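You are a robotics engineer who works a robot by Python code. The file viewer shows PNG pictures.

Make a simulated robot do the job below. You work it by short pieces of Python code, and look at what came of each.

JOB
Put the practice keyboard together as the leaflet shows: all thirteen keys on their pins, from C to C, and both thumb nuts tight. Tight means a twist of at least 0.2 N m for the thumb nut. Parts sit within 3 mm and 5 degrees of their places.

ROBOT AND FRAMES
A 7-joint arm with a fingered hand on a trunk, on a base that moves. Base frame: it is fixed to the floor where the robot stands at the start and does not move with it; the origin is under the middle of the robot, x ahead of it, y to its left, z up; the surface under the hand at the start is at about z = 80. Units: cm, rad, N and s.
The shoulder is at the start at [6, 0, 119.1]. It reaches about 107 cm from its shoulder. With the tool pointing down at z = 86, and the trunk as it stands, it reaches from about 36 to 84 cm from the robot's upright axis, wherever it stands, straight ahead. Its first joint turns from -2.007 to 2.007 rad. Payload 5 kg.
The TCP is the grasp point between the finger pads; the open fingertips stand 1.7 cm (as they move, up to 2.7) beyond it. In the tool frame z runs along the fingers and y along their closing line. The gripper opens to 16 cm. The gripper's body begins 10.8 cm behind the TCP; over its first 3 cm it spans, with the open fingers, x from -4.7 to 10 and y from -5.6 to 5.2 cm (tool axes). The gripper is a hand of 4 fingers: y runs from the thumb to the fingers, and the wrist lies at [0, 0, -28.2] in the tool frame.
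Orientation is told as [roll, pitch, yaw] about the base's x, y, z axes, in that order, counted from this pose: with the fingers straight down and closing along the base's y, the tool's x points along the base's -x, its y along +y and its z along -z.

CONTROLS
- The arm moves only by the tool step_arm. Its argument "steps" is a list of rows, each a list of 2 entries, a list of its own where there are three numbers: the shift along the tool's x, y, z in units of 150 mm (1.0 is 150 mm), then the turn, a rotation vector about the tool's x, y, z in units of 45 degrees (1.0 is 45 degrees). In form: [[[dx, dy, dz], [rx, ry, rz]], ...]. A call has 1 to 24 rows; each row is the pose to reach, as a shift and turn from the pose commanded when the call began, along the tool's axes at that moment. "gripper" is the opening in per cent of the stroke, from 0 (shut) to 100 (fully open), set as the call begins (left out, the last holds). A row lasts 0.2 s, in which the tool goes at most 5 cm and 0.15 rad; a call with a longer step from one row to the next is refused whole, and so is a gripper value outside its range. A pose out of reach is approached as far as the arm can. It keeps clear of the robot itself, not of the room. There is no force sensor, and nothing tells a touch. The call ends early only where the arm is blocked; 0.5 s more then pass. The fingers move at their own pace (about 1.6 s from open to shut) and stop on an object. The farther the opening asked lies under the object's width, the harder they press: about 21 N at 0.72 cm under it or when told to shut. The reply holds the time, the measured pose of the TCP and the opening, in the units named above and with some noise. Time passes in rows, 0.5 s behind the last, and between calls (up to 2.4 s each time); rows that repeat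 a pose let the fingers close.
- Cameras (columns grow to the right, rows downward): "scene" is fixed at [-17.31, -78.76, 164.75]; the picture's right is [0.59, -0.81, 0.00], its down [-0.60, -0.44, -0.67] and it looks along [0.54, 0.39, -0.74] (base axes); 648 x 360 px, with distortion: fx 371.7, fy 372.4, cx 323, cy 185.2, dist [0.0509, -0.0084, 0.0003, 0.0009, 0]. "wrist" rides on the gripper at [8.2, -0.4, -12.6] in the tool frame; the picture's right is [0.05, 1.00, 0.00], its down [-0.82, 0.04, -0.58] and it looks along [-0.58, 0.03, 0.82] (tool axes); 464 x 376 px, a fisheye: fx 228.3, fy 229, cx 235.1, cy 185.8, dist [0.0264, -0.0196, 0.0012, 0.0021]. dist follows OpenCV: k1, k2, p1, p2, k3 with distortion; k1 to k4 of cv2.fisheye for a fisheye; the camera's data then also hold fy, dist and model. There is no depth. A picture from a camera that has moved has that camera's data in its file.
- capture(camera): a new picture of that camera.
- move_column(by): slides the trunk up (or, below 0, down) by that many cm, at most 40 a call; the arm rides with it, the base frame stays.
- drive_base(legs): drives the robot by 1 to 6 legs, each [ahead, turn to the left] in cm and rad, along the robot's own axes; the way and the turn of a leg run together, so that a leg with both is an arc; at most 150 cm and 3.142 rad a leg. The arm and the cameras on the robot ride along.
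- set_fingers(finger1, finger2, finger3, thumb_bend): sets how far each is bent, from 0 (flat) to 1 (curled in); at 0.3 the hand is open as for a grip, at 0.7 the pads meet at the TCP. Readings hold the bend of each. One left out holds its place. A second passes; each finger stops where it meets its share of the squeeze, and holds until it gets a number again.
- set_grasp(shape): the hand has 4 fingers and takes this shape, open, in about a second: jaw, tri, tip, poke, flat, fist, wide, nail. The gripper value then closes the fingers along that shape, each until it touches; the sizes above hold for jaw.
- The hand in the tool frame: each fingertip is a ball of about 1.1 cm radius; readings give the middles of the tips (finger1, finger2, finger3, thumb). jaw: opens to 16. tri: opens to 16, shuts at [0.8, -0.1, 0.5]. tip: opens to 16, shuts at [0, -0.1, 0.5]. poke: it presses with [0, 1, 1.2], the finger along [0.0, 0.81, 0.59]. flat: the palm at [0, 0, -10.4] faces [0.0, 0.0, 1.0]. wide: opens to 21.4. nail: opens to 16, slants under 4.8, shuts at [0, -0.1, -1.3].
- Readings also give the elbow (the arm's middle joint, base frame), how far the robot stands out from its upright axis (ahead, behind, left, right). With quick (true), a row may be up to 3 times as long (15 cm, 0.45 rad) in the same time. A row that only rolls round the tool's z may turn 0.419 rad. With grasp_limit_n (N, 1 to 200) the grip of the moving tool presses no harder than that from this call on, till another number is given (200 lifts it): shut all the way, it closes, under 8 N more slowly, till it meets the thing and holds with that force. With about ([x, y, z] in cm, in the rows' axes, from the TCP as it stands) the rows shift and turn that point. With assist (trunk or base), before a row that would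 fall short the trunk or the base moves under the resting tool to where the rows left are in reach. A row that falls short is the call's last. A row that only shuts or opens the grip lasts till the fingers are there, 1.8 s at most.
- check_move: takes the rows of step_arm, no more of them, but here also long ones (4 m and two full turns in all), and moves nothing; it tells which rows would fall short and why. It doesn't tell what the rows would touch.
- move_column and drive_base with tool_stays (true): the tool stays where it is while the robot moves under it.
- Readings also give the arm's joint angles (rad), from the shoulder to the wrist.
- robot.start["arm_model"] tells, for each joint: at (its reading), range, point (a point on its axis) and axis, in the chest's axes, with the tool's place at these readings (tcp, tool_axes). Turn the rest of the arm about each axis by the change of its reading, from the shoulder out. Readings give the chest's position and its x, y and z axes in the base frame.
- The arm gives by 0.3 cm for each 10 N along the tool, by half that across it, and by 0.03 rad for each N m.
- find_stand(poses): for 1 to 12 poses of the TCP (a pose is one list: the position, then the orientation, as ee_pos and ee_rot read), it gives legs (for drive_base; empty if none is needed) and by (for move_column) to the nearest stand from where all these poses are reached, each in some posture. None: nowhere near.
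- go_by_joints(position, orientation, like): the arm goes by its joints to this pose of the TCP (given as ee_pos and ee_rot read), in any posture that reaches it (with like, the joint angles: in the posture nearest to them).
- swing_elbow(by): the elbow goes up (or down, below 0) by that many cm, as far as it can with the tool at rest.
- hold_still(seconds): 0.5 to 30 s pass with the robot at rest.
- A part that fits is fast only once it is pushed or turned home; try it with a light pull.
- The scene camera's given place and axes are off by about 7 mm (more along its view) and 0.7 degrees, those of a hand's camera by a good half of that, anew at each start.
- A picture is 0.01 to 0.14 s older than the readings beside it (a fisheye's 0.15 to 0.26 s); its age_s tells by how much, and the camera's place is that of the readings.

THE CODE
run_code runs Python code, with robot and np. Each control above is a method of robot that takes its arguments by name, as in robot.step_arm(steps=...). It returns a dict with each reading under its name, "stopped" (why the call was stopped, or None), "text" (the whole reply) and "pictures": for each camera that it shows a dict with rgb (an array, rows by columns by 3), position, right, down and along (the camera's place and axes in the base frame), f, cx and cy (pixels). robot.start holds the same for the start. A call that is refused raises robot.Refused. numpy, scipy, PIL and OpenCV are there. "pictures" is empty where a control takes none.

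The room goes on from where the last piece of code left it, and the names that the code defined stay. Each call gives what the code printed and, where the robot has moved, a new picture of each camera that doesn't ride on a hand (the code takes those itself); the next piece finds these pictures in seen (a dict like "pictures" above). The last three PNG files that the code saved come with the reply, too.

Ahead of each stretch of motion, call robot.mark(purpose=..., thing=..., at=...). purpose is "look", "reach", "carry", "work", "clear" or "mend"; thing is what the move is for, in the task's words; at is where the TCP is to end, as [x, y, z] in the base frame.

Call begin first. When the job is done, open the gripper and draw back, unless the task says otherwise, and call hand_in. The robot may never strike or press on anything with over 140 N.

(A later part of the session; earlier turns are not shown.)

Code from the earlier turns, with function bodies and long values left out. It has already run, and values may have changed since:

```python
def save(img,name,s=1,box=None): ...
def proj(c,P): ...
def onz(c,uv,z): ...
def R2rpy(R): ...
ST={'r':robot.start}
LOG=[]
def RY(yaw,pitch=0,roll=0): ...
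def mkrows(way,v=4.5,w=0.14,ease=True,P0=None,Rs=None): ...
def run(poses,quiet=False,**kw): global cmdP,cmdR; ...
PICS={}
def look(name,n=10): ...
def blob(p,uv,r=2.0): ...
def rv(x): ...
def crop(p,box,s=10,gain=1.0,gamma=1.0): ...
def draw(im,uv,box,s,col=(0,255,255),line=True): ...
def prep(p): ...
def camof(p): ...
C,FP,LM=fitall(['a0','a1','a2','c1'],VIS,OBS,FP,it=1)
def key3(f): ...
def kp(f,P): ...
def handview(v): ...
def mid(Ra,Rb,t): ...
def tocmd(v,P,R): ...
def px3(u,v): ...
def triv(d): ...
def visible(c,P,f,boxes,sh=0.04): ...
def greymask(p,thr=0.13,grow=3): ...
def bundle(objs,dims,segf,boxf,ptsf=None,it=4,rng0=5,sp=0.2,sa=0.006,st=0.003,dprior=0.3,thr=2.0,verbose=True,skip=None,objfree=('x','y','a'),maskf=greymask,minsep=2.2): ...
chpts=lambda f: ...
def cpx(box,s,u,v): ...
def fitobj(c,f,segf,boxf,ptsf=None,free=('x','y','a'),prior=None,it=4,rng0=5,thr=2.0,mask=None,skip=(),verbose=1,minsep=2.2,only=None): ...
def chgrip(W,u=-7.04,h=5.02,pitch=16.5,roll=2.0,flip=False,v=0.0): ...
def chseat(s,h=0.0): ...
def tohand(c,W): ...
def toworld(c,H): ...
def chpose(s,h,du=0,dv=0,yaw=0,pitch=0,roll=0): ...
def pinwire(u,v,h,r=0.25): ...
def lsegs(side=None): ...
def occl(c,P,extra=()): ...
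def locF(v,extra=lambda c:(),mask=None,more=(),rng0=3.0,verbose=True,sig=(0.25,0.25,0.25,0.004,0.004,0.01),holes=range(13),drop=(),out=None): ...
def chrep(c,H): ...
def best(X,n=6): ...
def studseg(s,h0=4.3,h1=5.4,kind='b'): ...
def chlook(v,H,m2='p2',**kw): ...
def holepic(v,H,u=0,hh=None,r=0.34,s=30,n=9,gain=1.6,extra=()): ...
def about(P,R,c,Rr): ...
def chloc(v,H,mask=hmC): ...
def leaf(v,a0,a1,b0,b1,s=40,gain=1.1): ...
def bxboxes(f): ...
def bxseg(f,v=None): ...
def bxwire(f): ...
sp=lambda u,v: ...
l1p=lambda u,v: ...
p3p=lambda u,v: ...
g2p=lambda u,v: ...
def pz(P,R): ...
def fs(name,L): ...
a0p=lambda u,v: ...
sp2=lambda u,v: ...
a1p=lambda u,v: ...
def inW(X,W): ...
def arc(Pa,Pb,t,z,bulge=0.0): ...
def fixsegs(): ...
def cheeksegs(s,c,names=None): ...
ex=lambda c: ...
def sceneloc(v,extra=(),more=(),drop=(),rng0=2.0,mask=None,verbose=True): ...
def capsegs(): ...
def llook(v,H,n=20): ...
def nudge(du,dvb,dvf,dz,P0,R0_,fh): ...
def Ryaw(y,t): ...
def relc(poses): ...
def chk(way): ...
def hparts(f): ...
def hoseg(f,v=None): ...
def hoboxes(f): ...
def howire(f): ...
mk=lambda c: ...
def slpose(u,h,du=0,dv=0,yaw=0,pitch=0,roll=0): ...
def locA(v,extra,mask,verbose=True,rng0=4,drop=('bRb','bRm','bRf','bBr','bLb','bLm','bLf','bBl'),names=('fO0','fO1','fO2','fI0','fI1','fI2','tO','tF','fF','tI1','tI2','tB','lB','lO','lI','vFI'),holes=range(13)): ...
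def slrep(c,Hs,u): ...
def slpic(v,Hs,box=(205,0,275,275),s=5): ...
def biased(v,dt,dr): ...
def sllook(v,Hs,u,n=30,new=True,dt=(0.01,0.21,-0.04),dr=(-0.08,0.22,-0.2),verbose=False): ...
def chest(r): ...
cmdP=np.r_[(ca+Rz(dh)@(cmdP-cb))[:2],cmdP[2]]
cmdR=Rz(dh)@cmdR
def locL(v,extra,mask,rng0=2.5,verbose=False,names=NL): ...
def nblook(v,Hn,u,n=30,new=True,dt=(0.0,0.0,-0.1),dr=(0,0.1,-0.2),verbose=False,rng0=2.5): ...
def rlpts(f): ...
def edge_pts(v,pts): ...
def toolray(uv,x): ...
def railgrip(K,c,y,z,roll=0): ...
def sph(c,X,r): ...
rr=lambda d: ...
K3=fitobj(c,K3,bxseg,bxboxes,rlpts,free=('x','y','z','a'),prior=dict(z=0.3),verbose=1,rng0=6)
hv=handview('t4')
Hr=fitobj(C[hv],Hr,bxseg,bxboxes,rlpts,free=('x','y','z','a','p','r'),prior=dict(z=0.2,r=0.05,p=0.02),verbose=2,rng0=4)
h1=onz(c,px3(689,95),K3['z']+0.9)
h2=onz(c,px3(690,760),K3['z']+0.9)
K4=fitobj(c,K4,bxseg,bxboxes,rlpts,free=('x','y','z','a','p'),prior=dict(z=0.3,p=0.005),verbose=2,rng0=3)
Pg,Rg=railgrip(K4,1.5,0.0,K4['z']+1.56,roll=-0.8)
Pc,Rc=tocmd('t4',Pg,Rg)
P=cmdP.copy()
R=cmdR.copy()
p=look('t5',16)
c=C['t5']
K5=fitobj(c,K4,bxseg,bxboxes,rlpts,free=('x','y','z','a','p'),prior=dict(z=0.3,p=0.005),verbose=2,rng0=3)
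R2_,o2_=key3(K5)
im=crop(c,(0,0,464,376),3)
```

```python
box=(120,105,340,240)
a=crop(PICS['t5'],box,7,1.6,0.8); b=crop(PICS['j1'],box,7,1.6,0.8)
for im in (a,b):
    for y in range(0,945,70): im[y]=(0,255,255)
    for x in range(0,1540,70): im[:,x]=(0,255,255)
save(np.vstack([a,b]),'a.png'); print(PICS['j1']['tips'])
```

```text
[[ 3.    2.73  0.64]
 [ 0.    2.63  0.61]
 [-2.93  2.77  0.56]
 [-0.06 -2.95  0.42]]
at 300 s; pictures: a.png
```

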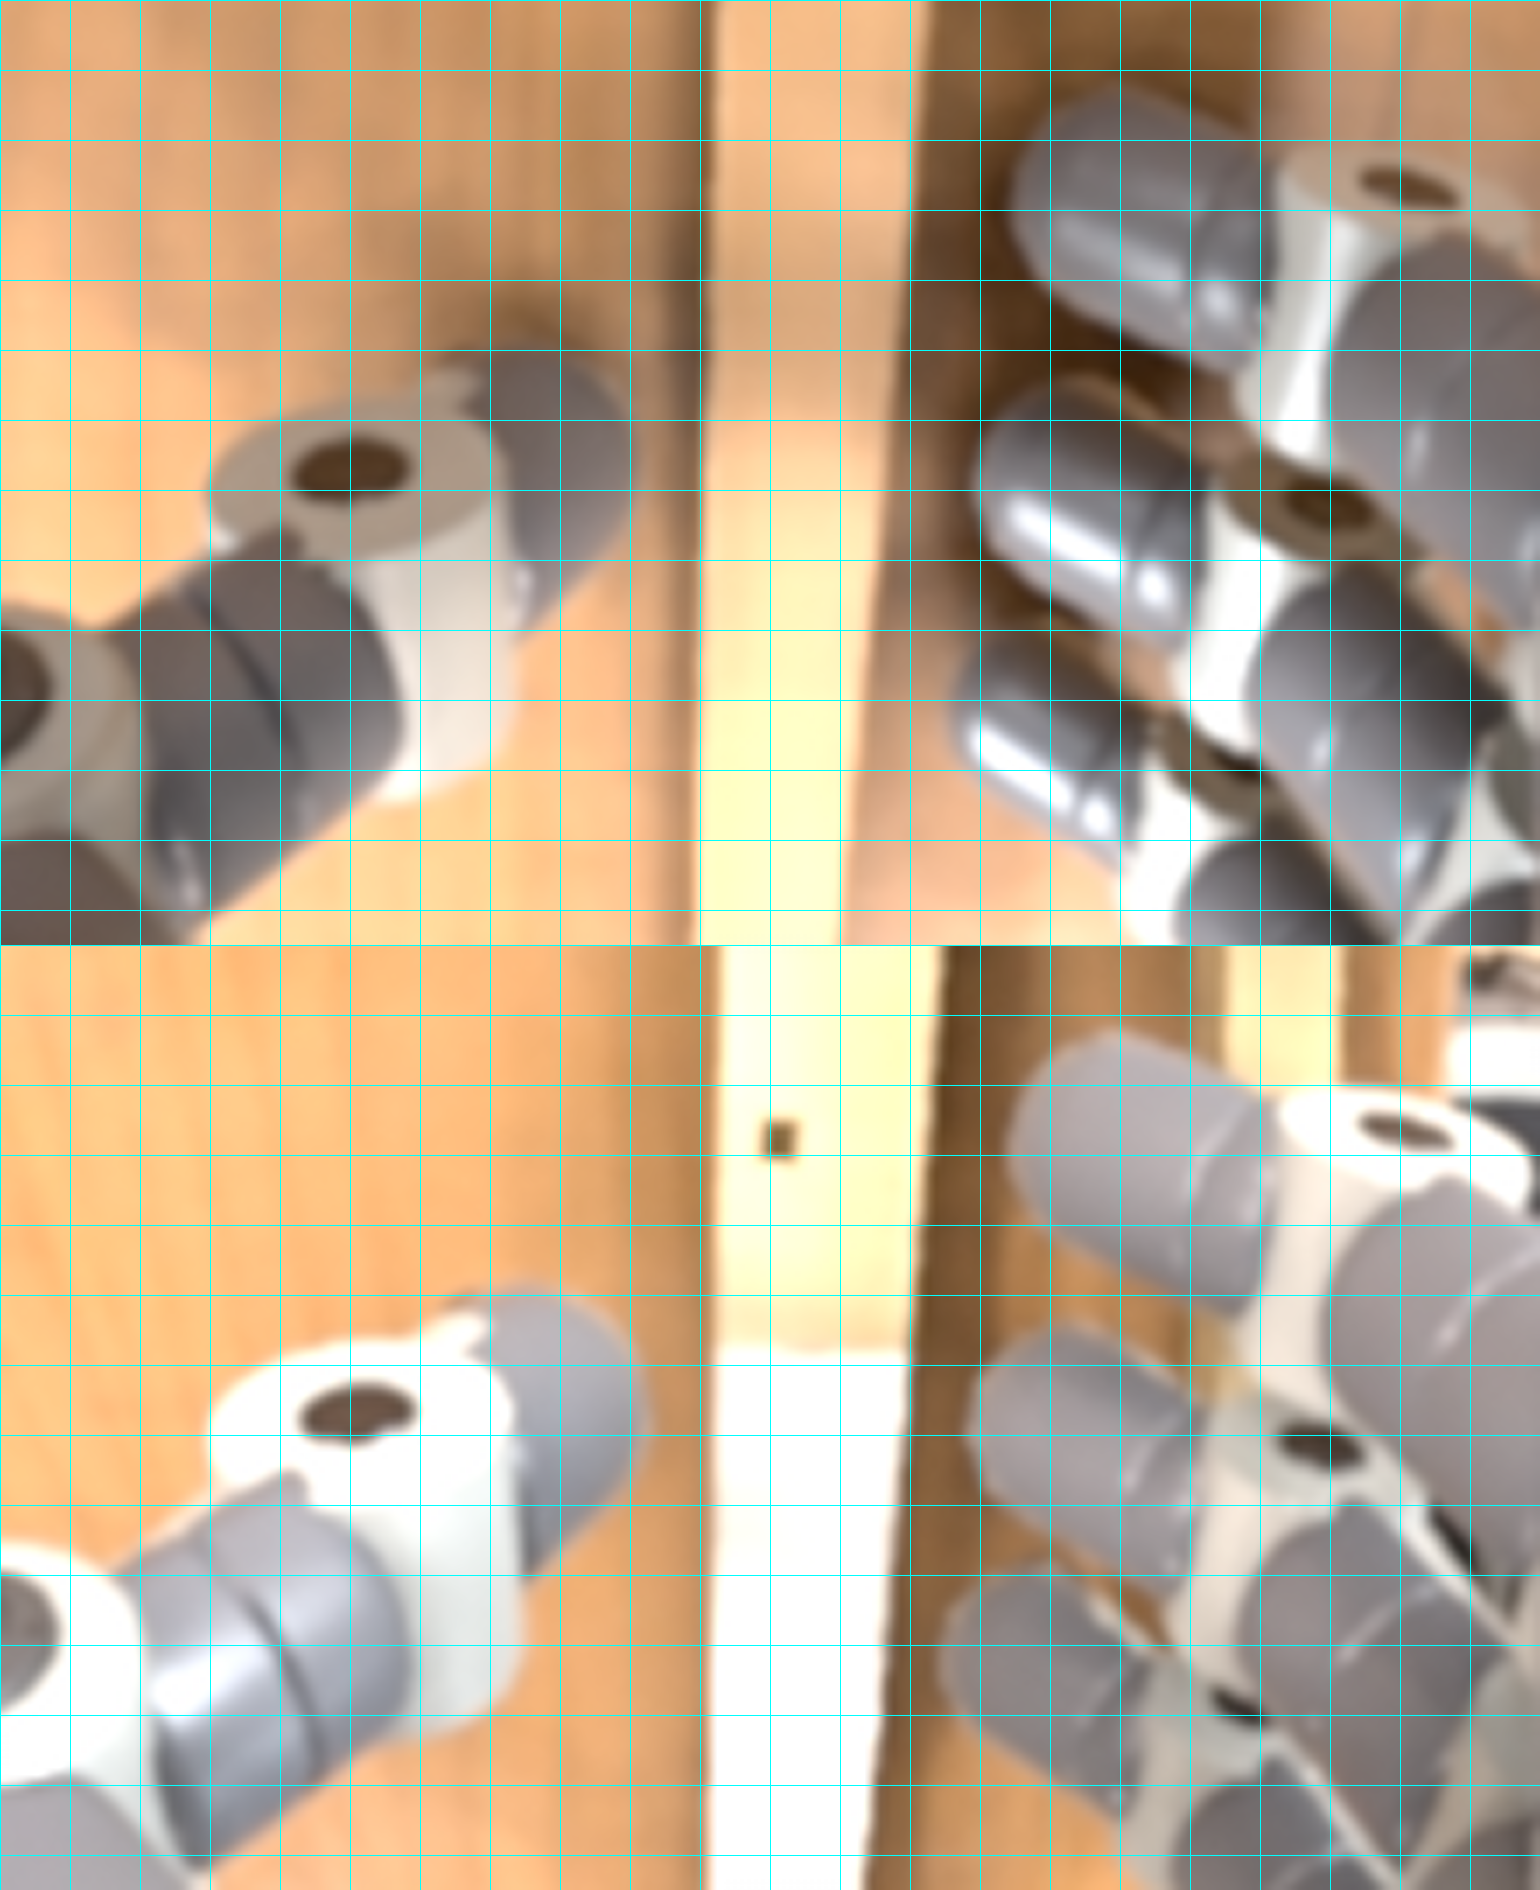

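```python
P=cmdP.copy(); R=cmdR.copy()
run([(P+[0,0,-0.25],R)])
p=look('t6',16); prep(p); C['t6']=camof(p); c=C['t6']; print(p['tips'])
K6=fitobj(c,K5,bxseg,bxboxes,rlpts,free=('x','y','z','a','p'),prior=dict(z=0.3,p=0.005),verbose=1,rng0=3)
R2_,o2_=key3(K6); print('tcp in rail frame',R2_.T@(c['tP']-o2_))
for v in ('t3','t5','t6'):
    print(v,[np.round(blob(PICS[v],uv,r),2) for uv,r in ((px3(727,79),8),(px3(686,812),4))])
print(ST['r']['chest position'],LOG[-2][2]['chest position'],LOG[-3][2]['chest position'])
```

```text
t 300.0 pos [39.11, -47.69, 81.87] rot [  0.34  -0.17 -95.57] open 3.44 stop None | err [-0.09  0.34  0.77] [ 0.02  0.19 -0.02] q [0.182, 0.923, -0.438, 1.758, 0.464, 0.702, -1.501]
[[ 3.01  2.75  0.56]
 [ 0.01  2.68  0.56]
 [-3.03  2.66  0.57]
 [-0.05 -2.87  0.4 ]]
35 rms 0.29 [[0.09, -0.07], [-0.12, 0.08]] 
x=38.909(0.009) y=-49.193(0.016) z=80.053(0.048) a=84.275(0.056) p=-0.270(0.231)
tcp in rail frame [1.4961819  0.01342103 1.7863808 ]
t3 [array([238.76,  26.18]), array([230.43, 271.06])]
t5 [array([242.4 ,  26.05]), array([227.16, 269.93])]
t6 [array([242.39,  26.  ]), array([227.4 , 270.44])]
[0.4, -1.21, 119.92] [0.42, -1.32, 119.96] [0.43, -1.36, 119.94]
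at 300 s; pictures: scene
```

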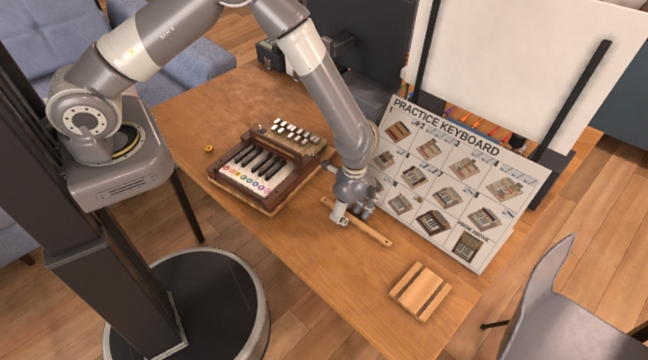

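```python
P=cmdP.copy(); R=cmdR.copy()
run([(P+[0,0,0.3],R)]*5,gripper=0,grasp_limit_n=10); print(ST['r']['fingertips'])
p=look('t7',12); prep(p); hv=handview('t7')
Hr=tohand(C['t6'],K6)
Hr=fitobj(C[hv],Hr,bxseg,bxboxes,rlpts,free=('x','y','z','a','p'),prior=dict(z=0.2,r=0.05,p=0.01),verbose=1,rng0=5)
im=crop(p,(0,0,464,376),3); [draw(im,proj(C[hv],w),np.array([0,0]),3) for w in bxwire(Hr)]; save(im,'a.png')
```

```text
t 301.5 pos [38.86, -47.81, 81.89] rot [  0.17   0.   -95.45] open 1.23 stop None | err [-0.34  0.22  0.49] [0.21 0.34 0.09] q [0.18, 0.922, -0.442, 1.758, 0.461, 0.707, -1.501]
[[2.92, 1.28, 0.69], [-0.06, 1.38, 0.55], [-3.04, 1.27, 0.78], [-0.03, -2.38, 0.39]]
41 rms 0.27 [[0.14, 0.04], [0.13, 0.11]] 
x=-1.435(0.016) y=0.300(0.008) z=-1.890(0.059) a=-0.198(0.052) p=-0.538(0.319)
at 301 s; pictures: scene, a.png
```

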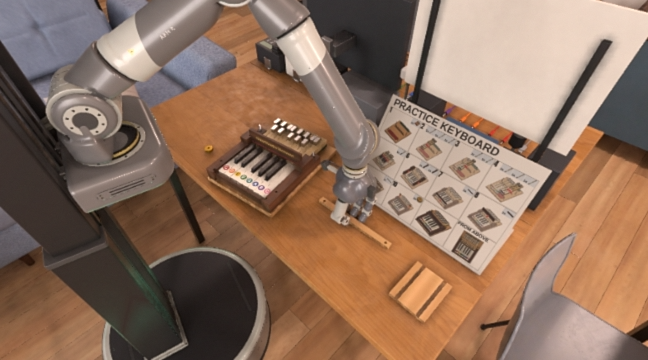

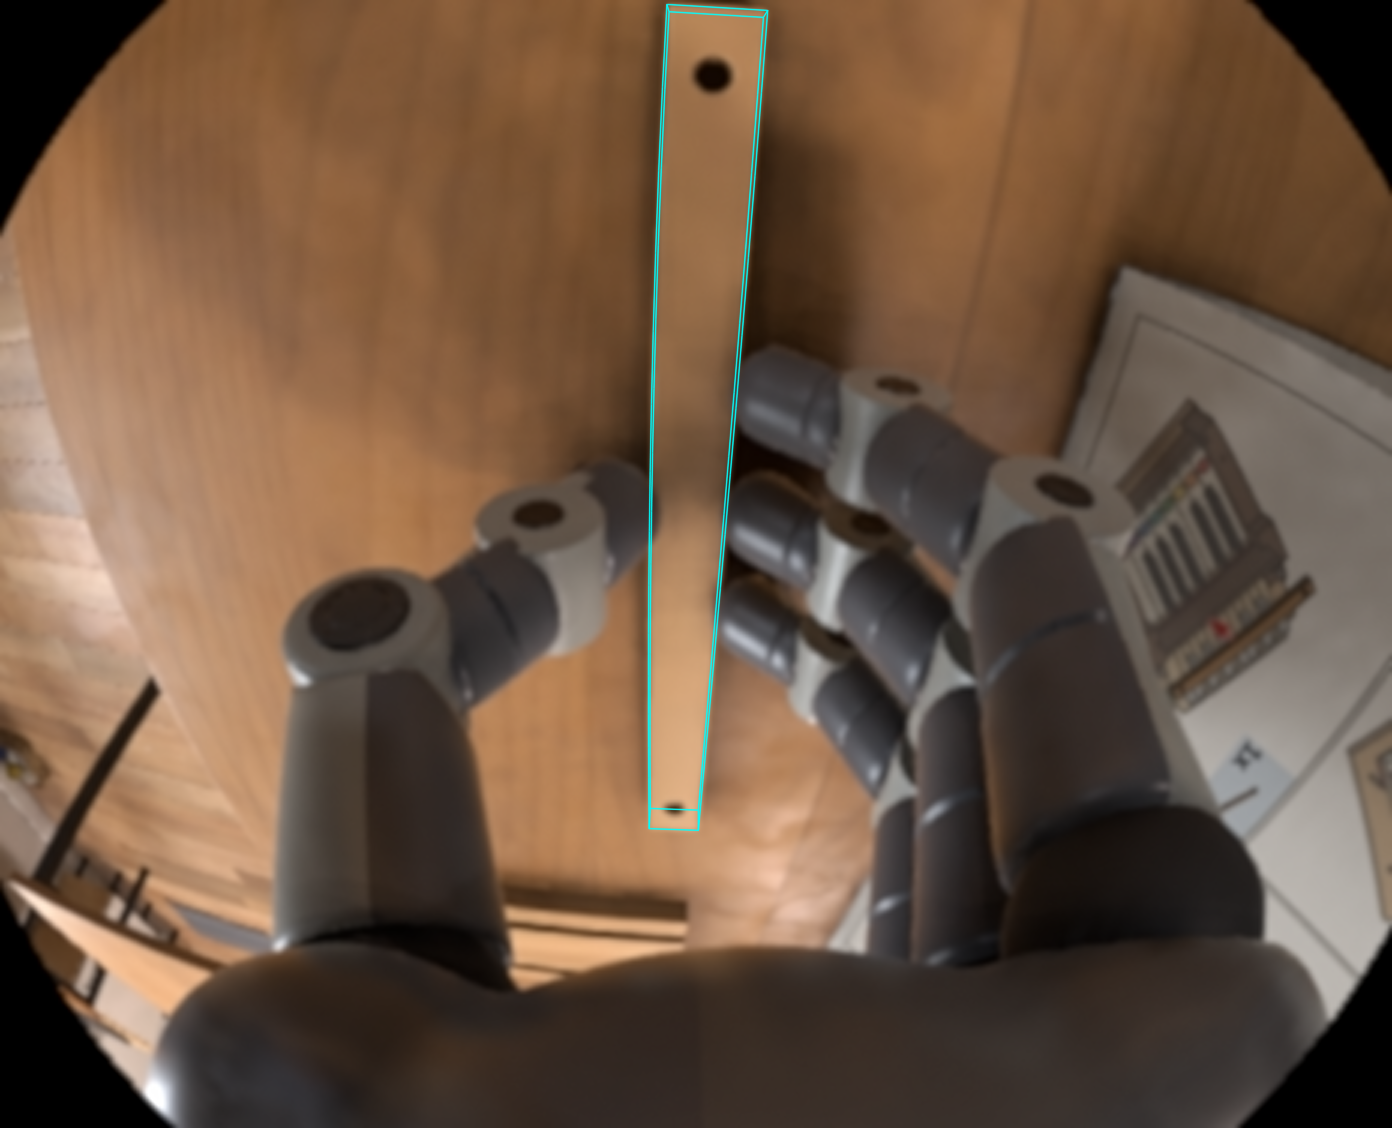

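```python
P=cmdP.copy(); R=cmdR.copy()
run([(P+[0,0,0.4],R),(P+[0,0,0.9],R)]); print(ST['r']['fingertips'])
p=look('t8',12); prep(p); hv=handview('t8')
print([np.round(blob(PICS[v],uv,r),2) for v in ('t7','t8') for uv,r in ((px3(712,76),8),(px3(675,808),4))])
im=crop(p,(0,0,464,376),3); [draw(im,proj(C[hv],w),np.array([0,0]),3) for w in bxwire(Hr)]; save(im,'a.png')
```

```text
t 302.4 pos [39.09, -47.9, 82.56] rot [ 5.200e-01  6.000e-02 -9.534e+01] open 1.23 stop None | err [-0.11  0.13  0.26] [ 0.23 -0.    0.21] q [0.185, 0.906, -0.438, 1.766, 0.459, 0.707, -1.506]
[[3.0, 1.13, 0.49], [-0.02, 1.29, 0.6], [-2.94, 1.24, 0.6], [-0.08, -1.84, 0.16]]
[array([237.07,  24.92]), array([224.28, 269.22]), array([237.98,  25.51]), array([225.41, 265.89])]
at 303 s; pictures: scene, a.png
```

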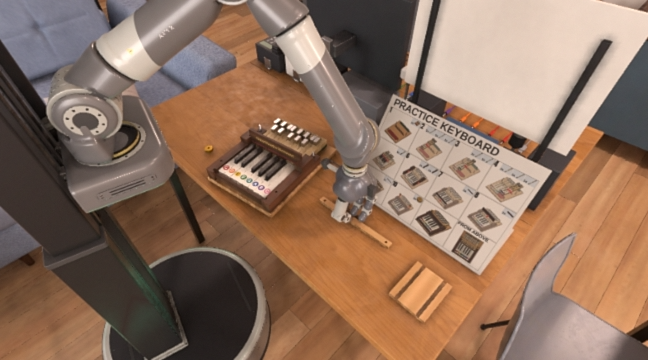

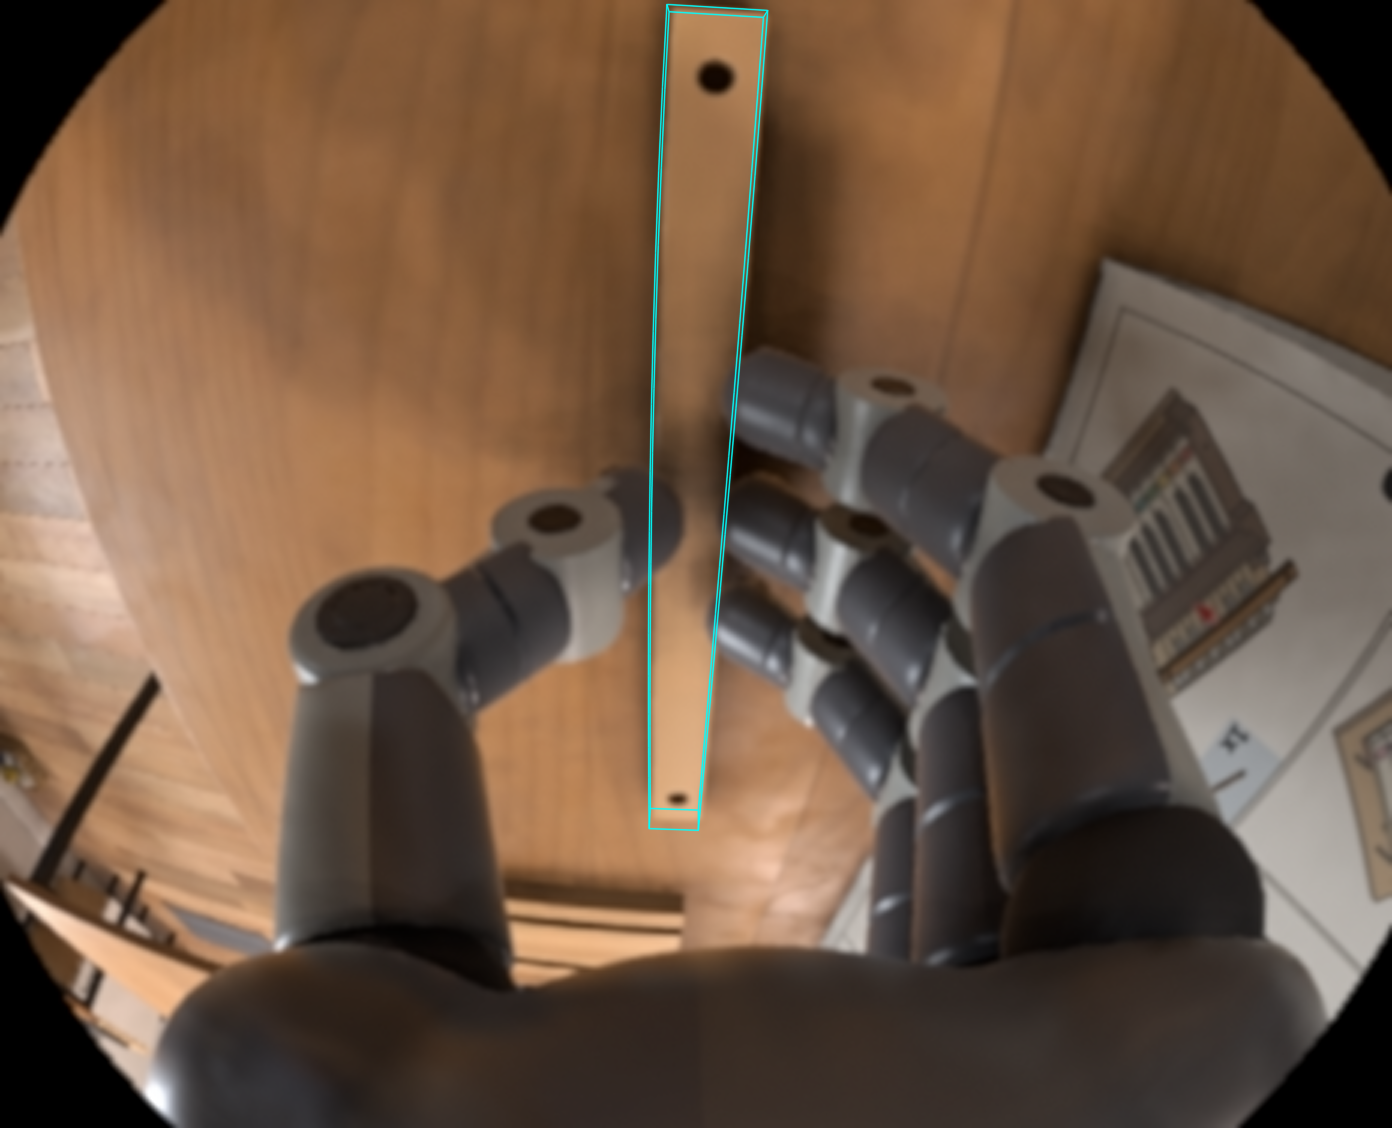

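```python
C['t8']=camof(PICS['t8'])
def tedge(v,pts,z):
    return np.array([onz(C[v],np.array(a,float),z) for a in pts])
E={'t1':[px3(43,180),px3(62,320),px3(100,470),px3(160,620)],'t2':[px3(8,260),px3(40,400),px3(100,545),px3(160,660)]}
for v in E: print(v,np.round(tedge(v,E[v],79.9),2).tolist(),np.round(C[v]['position'],1))
for v in ('s1','r1','r2'): print(v,np.round(C[v]['position'],1))
a=crop(PICS['t1'],(0,40,100,260),6,1.3,0.85); b=crop(PICS['t2'],(0,40,100,260),6,1.3,0.85); c_=crop(PICS['p1'],(300,0,400,220),6,1.3,0.85)
save(np.hstack([a,b,c_]),'a.png')
save(crop(PICS['S20'],(140,110,480,360),5,1.1,0.9),'b.png')
save(np.vstack([crop(PICS['s1'],(0,200,464,330),4,1.2,0.85),crop(PICS['r1'],(0,200,464,330),4,1.2,0.85)]),'c.png')
```

```text
t1 [[19.68, -34.88, 79.9], [18.68, -39.74, 79.9], [17.54, -45.52, 79.9], [16.43, -52.59, 79.9]] [ 40.5 -39.5  97. ]
t2 [[19.15, -37.12, 79.9], [18.36, -41.89, 79.9], [18.03, -47.59, 79.9], [17.62, -53.02, 79.9]] [ 40.3 -39.6  94.9]
s1 [ 38.6 -75.9 100.5]
r1 [ 38.2 -70.   98.5]
r2 [ 39.5 -70.7  96. ]
at 303 s; pictures: a.png, b.png, c.png
```

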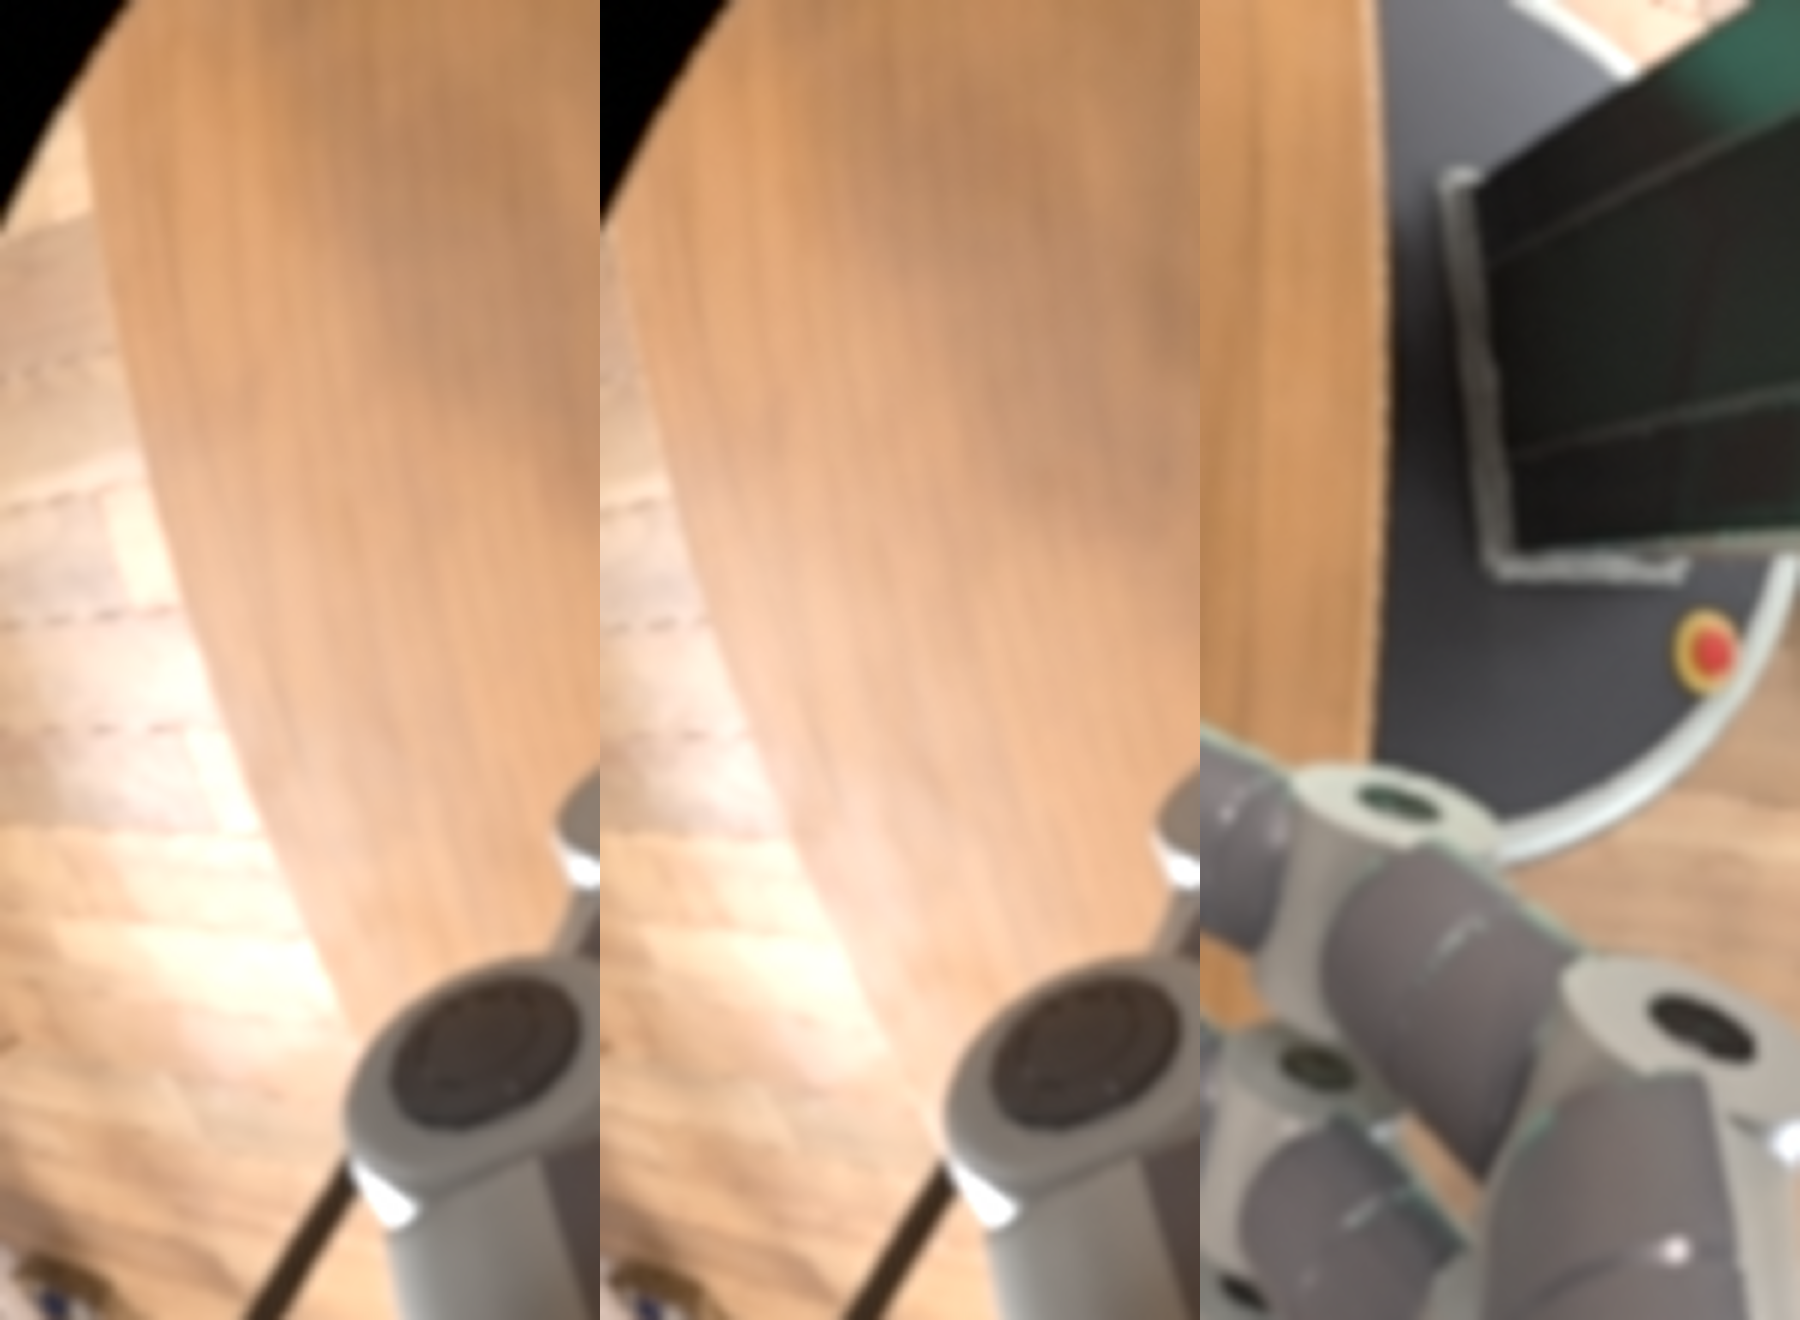

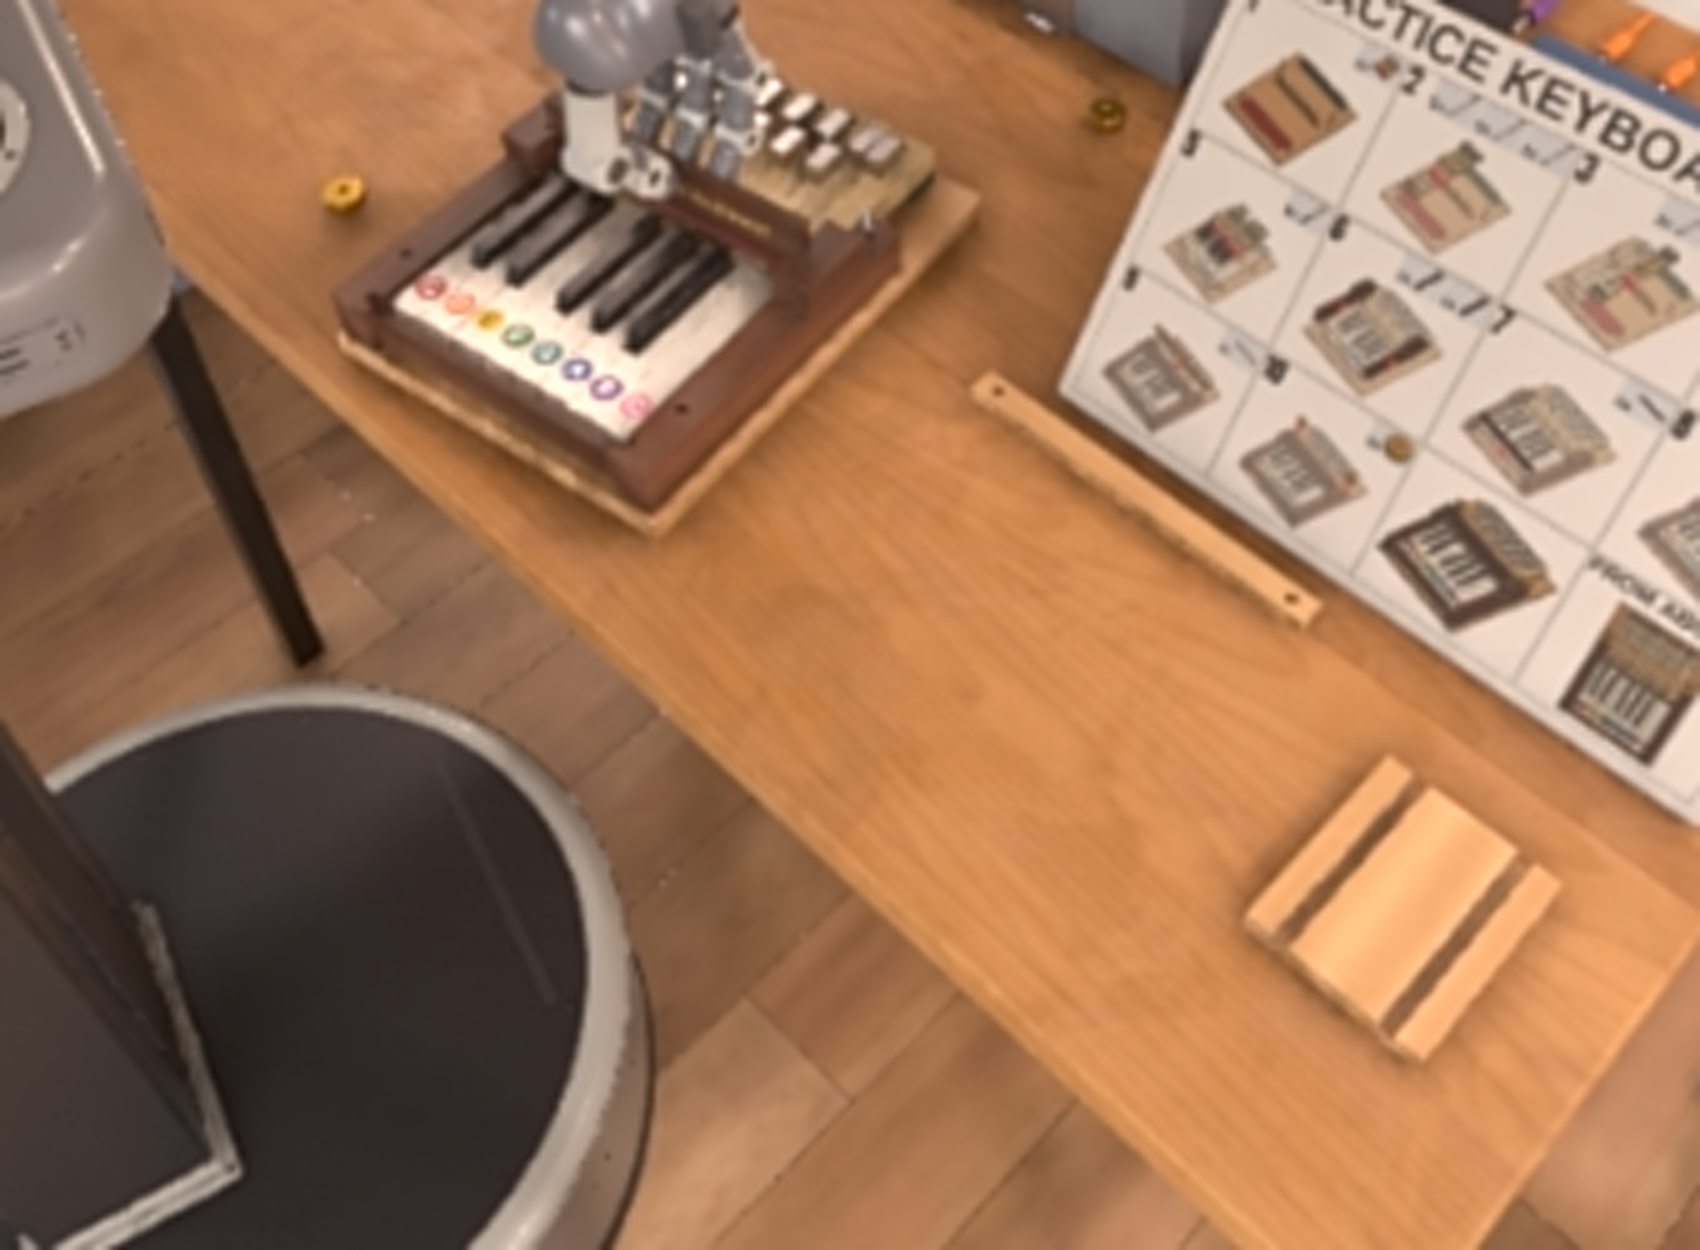

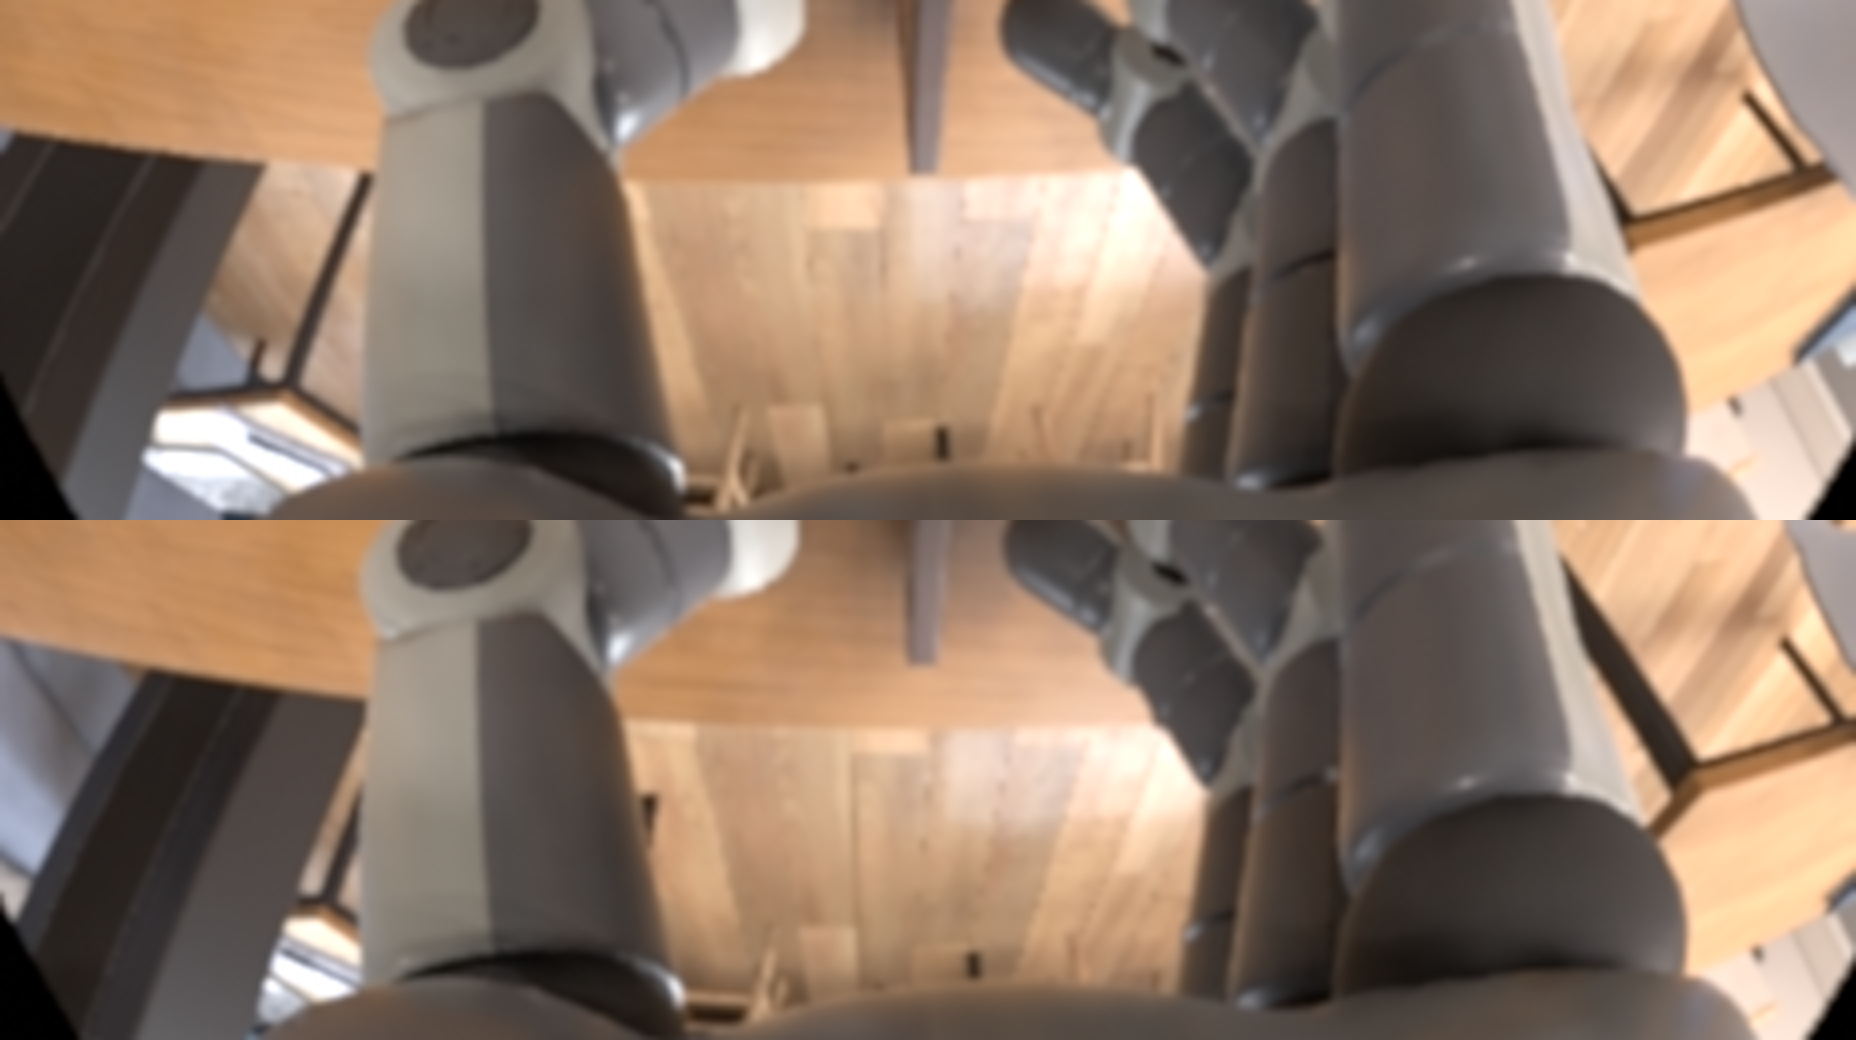

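```python
for v,pts in (('s1',[(60,135),(260,162),(700,182),(1000,176)]),('r1',[(20,640-520),(340,698-520),(700,727-520),(1100,725-520)])):
    print(v,np.round([onz(C[v],cpx((0,200),4,*a),79.85) for a in pts],2).tolist())
print(np.round([onz(C['p1'],cpx((300,0),6,a-1200,b),79.74) for a,b in ((1380,50),(1390,400),(1378,720))],2).tolist())
P=cmdP.copy(); R=cmdR.copy(); print(P,np.degrees(R2rpy(R)))
Rd=RY(263.0)@rv([np.radians(2.5),0,0])
P1=np.r_[P[:2]+[0.1,0],81.76]; Pe=np.array([21.9,-45.9,81.76])
Rt=RY(263.0)@rv([np.radians(-18),0,0])
ok=chk([(P1,Rd),(Pe,Rd),(Pe+[-3.2,0.4,-0.5],Rt),(Pe+[-3.2,0.4,5],Rt),(np.array([30,-35,95.]),RY(268)),(np.array([48.8,-15.2,90]),RY(270.6))])
```

```text
s1 [[19.27, -36.64, 79.85], [17.31, -49.14, 79.85], [14.81, -67.32, 79.85], [13.33, -77.75, 79.85]]
r1 [[20.2, -27.88, 79.85], [17.1, -47.29, 79.85], [15.15, -60.97, 79.85], [13.42, -74.17, 79.85]]
[[24.39, 5.21, 79.74], [25.23, 11.45, 79.74], [25.92, 16.62, 79.74]]
[ 39.20210985 -48.02978903  82.30340087] [  0.53440537  -0.17416984 -95.54667277]
every row is in reach
fingertips at the last pose, as now bent (base frame): [[49.7, -11.9, 89.7], [49.8, -14.9, 89.7], [49.8, -17.9, 89.7], [46.8, -15.0, 90.0]]
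at 303 s; pictures: scene
```

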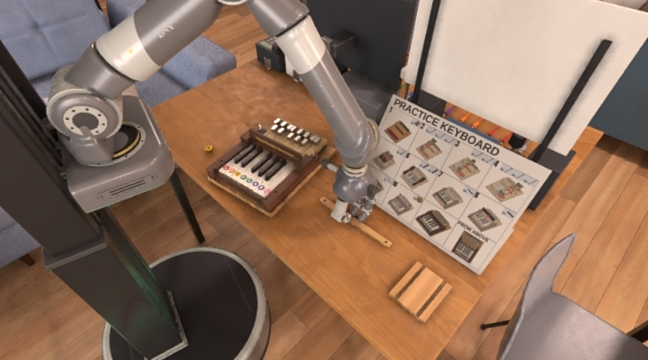

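```python
Rd=RY(262.4)@rv([np.radians(2.5),0,0]); Pe=np.array([21.5,-45.65,81.78])
robot.mark(purpose='mend',thing='rail',at=[float(x) for x in Pe])
Rm=RY(264.0)@rv([np.radians(2.5),0,0])
run([(P,R),(P+[0,0,-0.2],mid(R,Rm,0.6)),(P1+[-0.1,0,0],Rm)]+mkrows([(Pe,Rd)],v=1.8,P0=P1+[-0.1,0,0],Rs=Rm),gripper=22,grasp_limit_n=200)
p=look('t9',16); prep(p); C['t9']=camof(p); print(p['tips'])
save(p['rgb'],'a.png',3)
```

```text
t 306.1 pos [21.3, -45.38, 81.98] rot [ -2.41   0.4  -97.4 ] open 3.66 stop None | err [-0.2   0.27  0.2 ] [ 0.39 -0.15  0.2 ] q [0.426, 0.785, -0.414, 2.084, 0.536, 0.494, -1.756]
[[ 3.08  2.78  0.62]
 [ 0.04  2.79  0.57]
 [-3.07  2.95  0.7 ]
 [ 0.04 -3.14  0.44]]
at 306 s; pictures: scene, a.png
```

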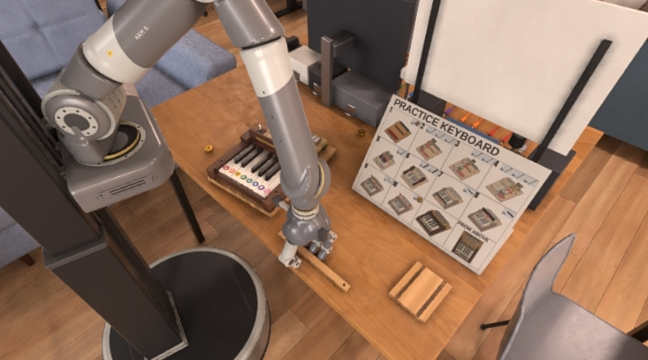

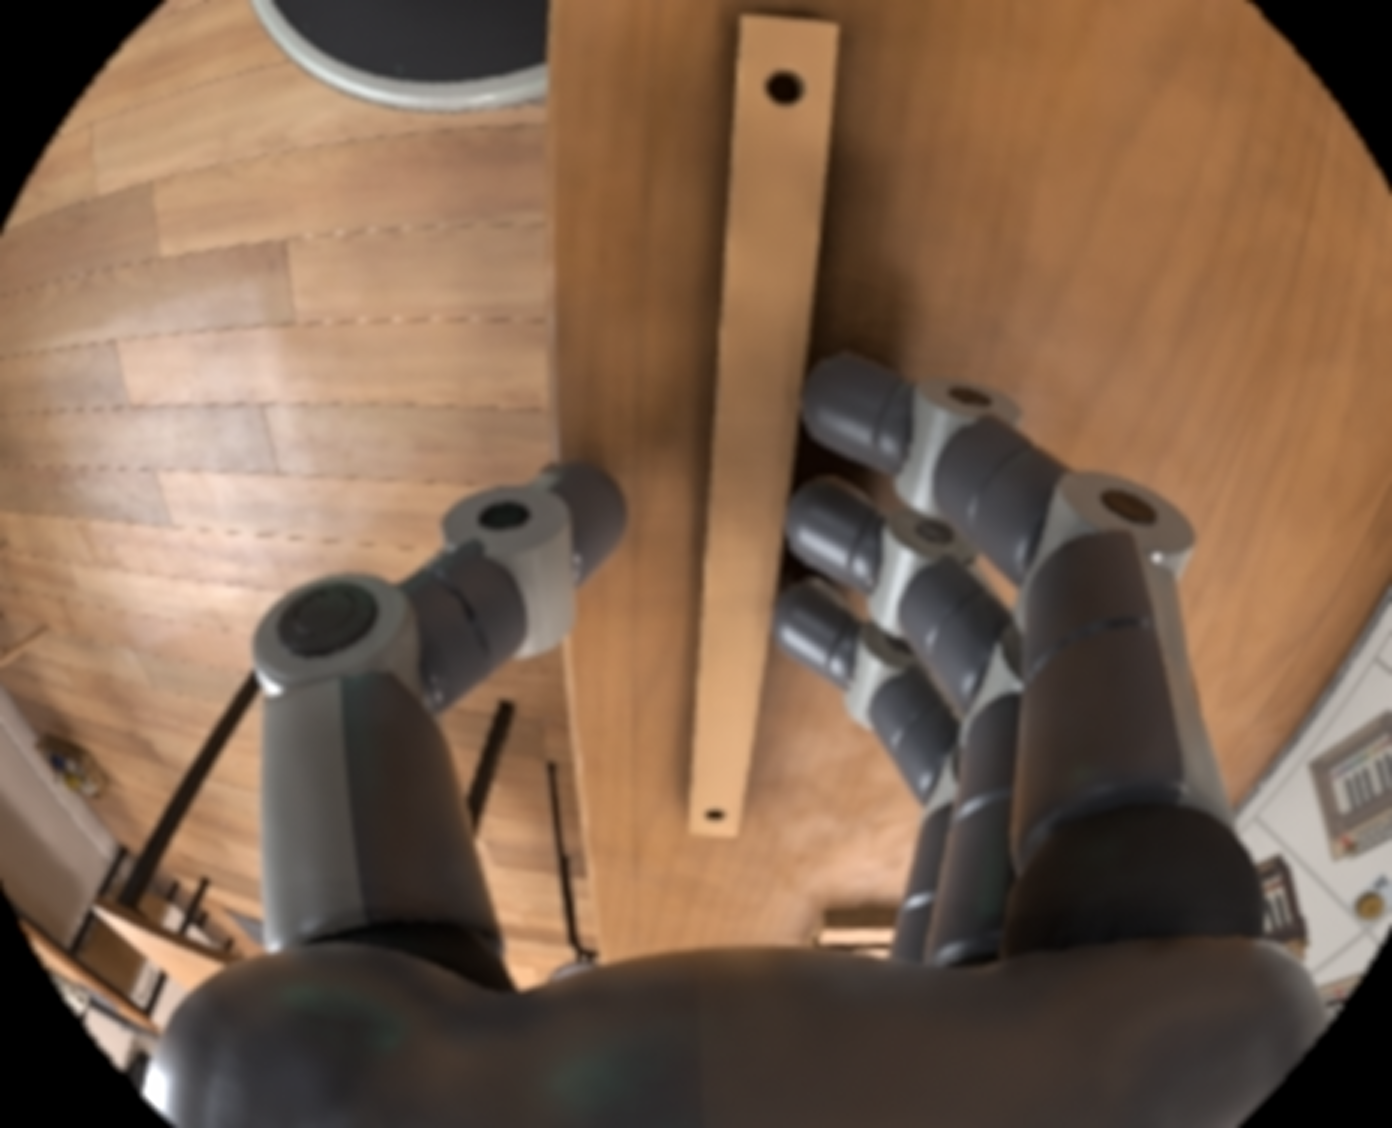

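```python
def railfrom(v,uv1,uv2,z0,K0,free=('x','y','z','a'),**kw):
    c=C[v]; K=dict(K0); K['z']=z0; h1=onz(c,uv1,z0+0.9); h2=onz(c,uv2,z0+0.9); K['x'],K['y']=((h1+h2)/2)[:2]; K['a']=np.arctan2(*(h1-h2)[1::-1])
    return fitobj(c,K,bxseg,bxboxes,rlpts,free=free,prior=dict(z=0.3,p=0.005),verbose=1,rng0=3,**kw)
K9=railfrom('t9',px3(785,88),px3(714,815),80.0,dict(K4,p=0),free=('x','y','z','a','p')); c=C['t9']
R2_,o2_=key3(K9); print('tcp in rail frame',R2_.T@(c['tP']-o2_))
for uv in (px3(547,30),px3(548,200),px3(553,420),px3(570,700),px3(595,920)): print(np.round(R2_.T@(onz(c,uv,K9['z'])-o2_),2))
box=np.array([165,0,205,150]); a=crop(c,box,10,1.3,0.85)
for y,col in ((4.0,(0,255,255)),(4.5,(255,255,0))): draw(a,proj(c,kp(K9,[[u,y,0] for u in np.linspace(-5,14,20)])),box,10,col)
box2=np.array([170,200,210,330]); b=crop(c,box2,10,1.3,0.85)
for y,col in ((4.0,(0,255,255)),(4.5,(255,255,0))): draw(b,proj(c,kp(K9,[[u,y,0] for u in np.linspace(-25,0,20)])),box2,10,col)
b=np.vstack([b,np.zeros((200,400,3),np.uint8)])
save(np.hstack([a,crop(c,box,10,1.3,0.85),b]),'a.png')
```

```text
31 rms 0.18 [[0.22, -0.24], [0.04, 0.15]] 
x=22.108(0.010) y=-47.133(0.017) z=79.974(0.045) a=82.665(0.055) p=-0.210(0.227)
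tcp in rail frame [1.5454315  1.05313612 1.94352639]
[12.07  4.74 -0.04]
[ 8.37  4.68 -0.03]
[ 3.22  4.73 -0.01]
[-6.31  4.93  0.02]
[-22.63   5.22   0.08]
at 306 s; pictures: a.png
```

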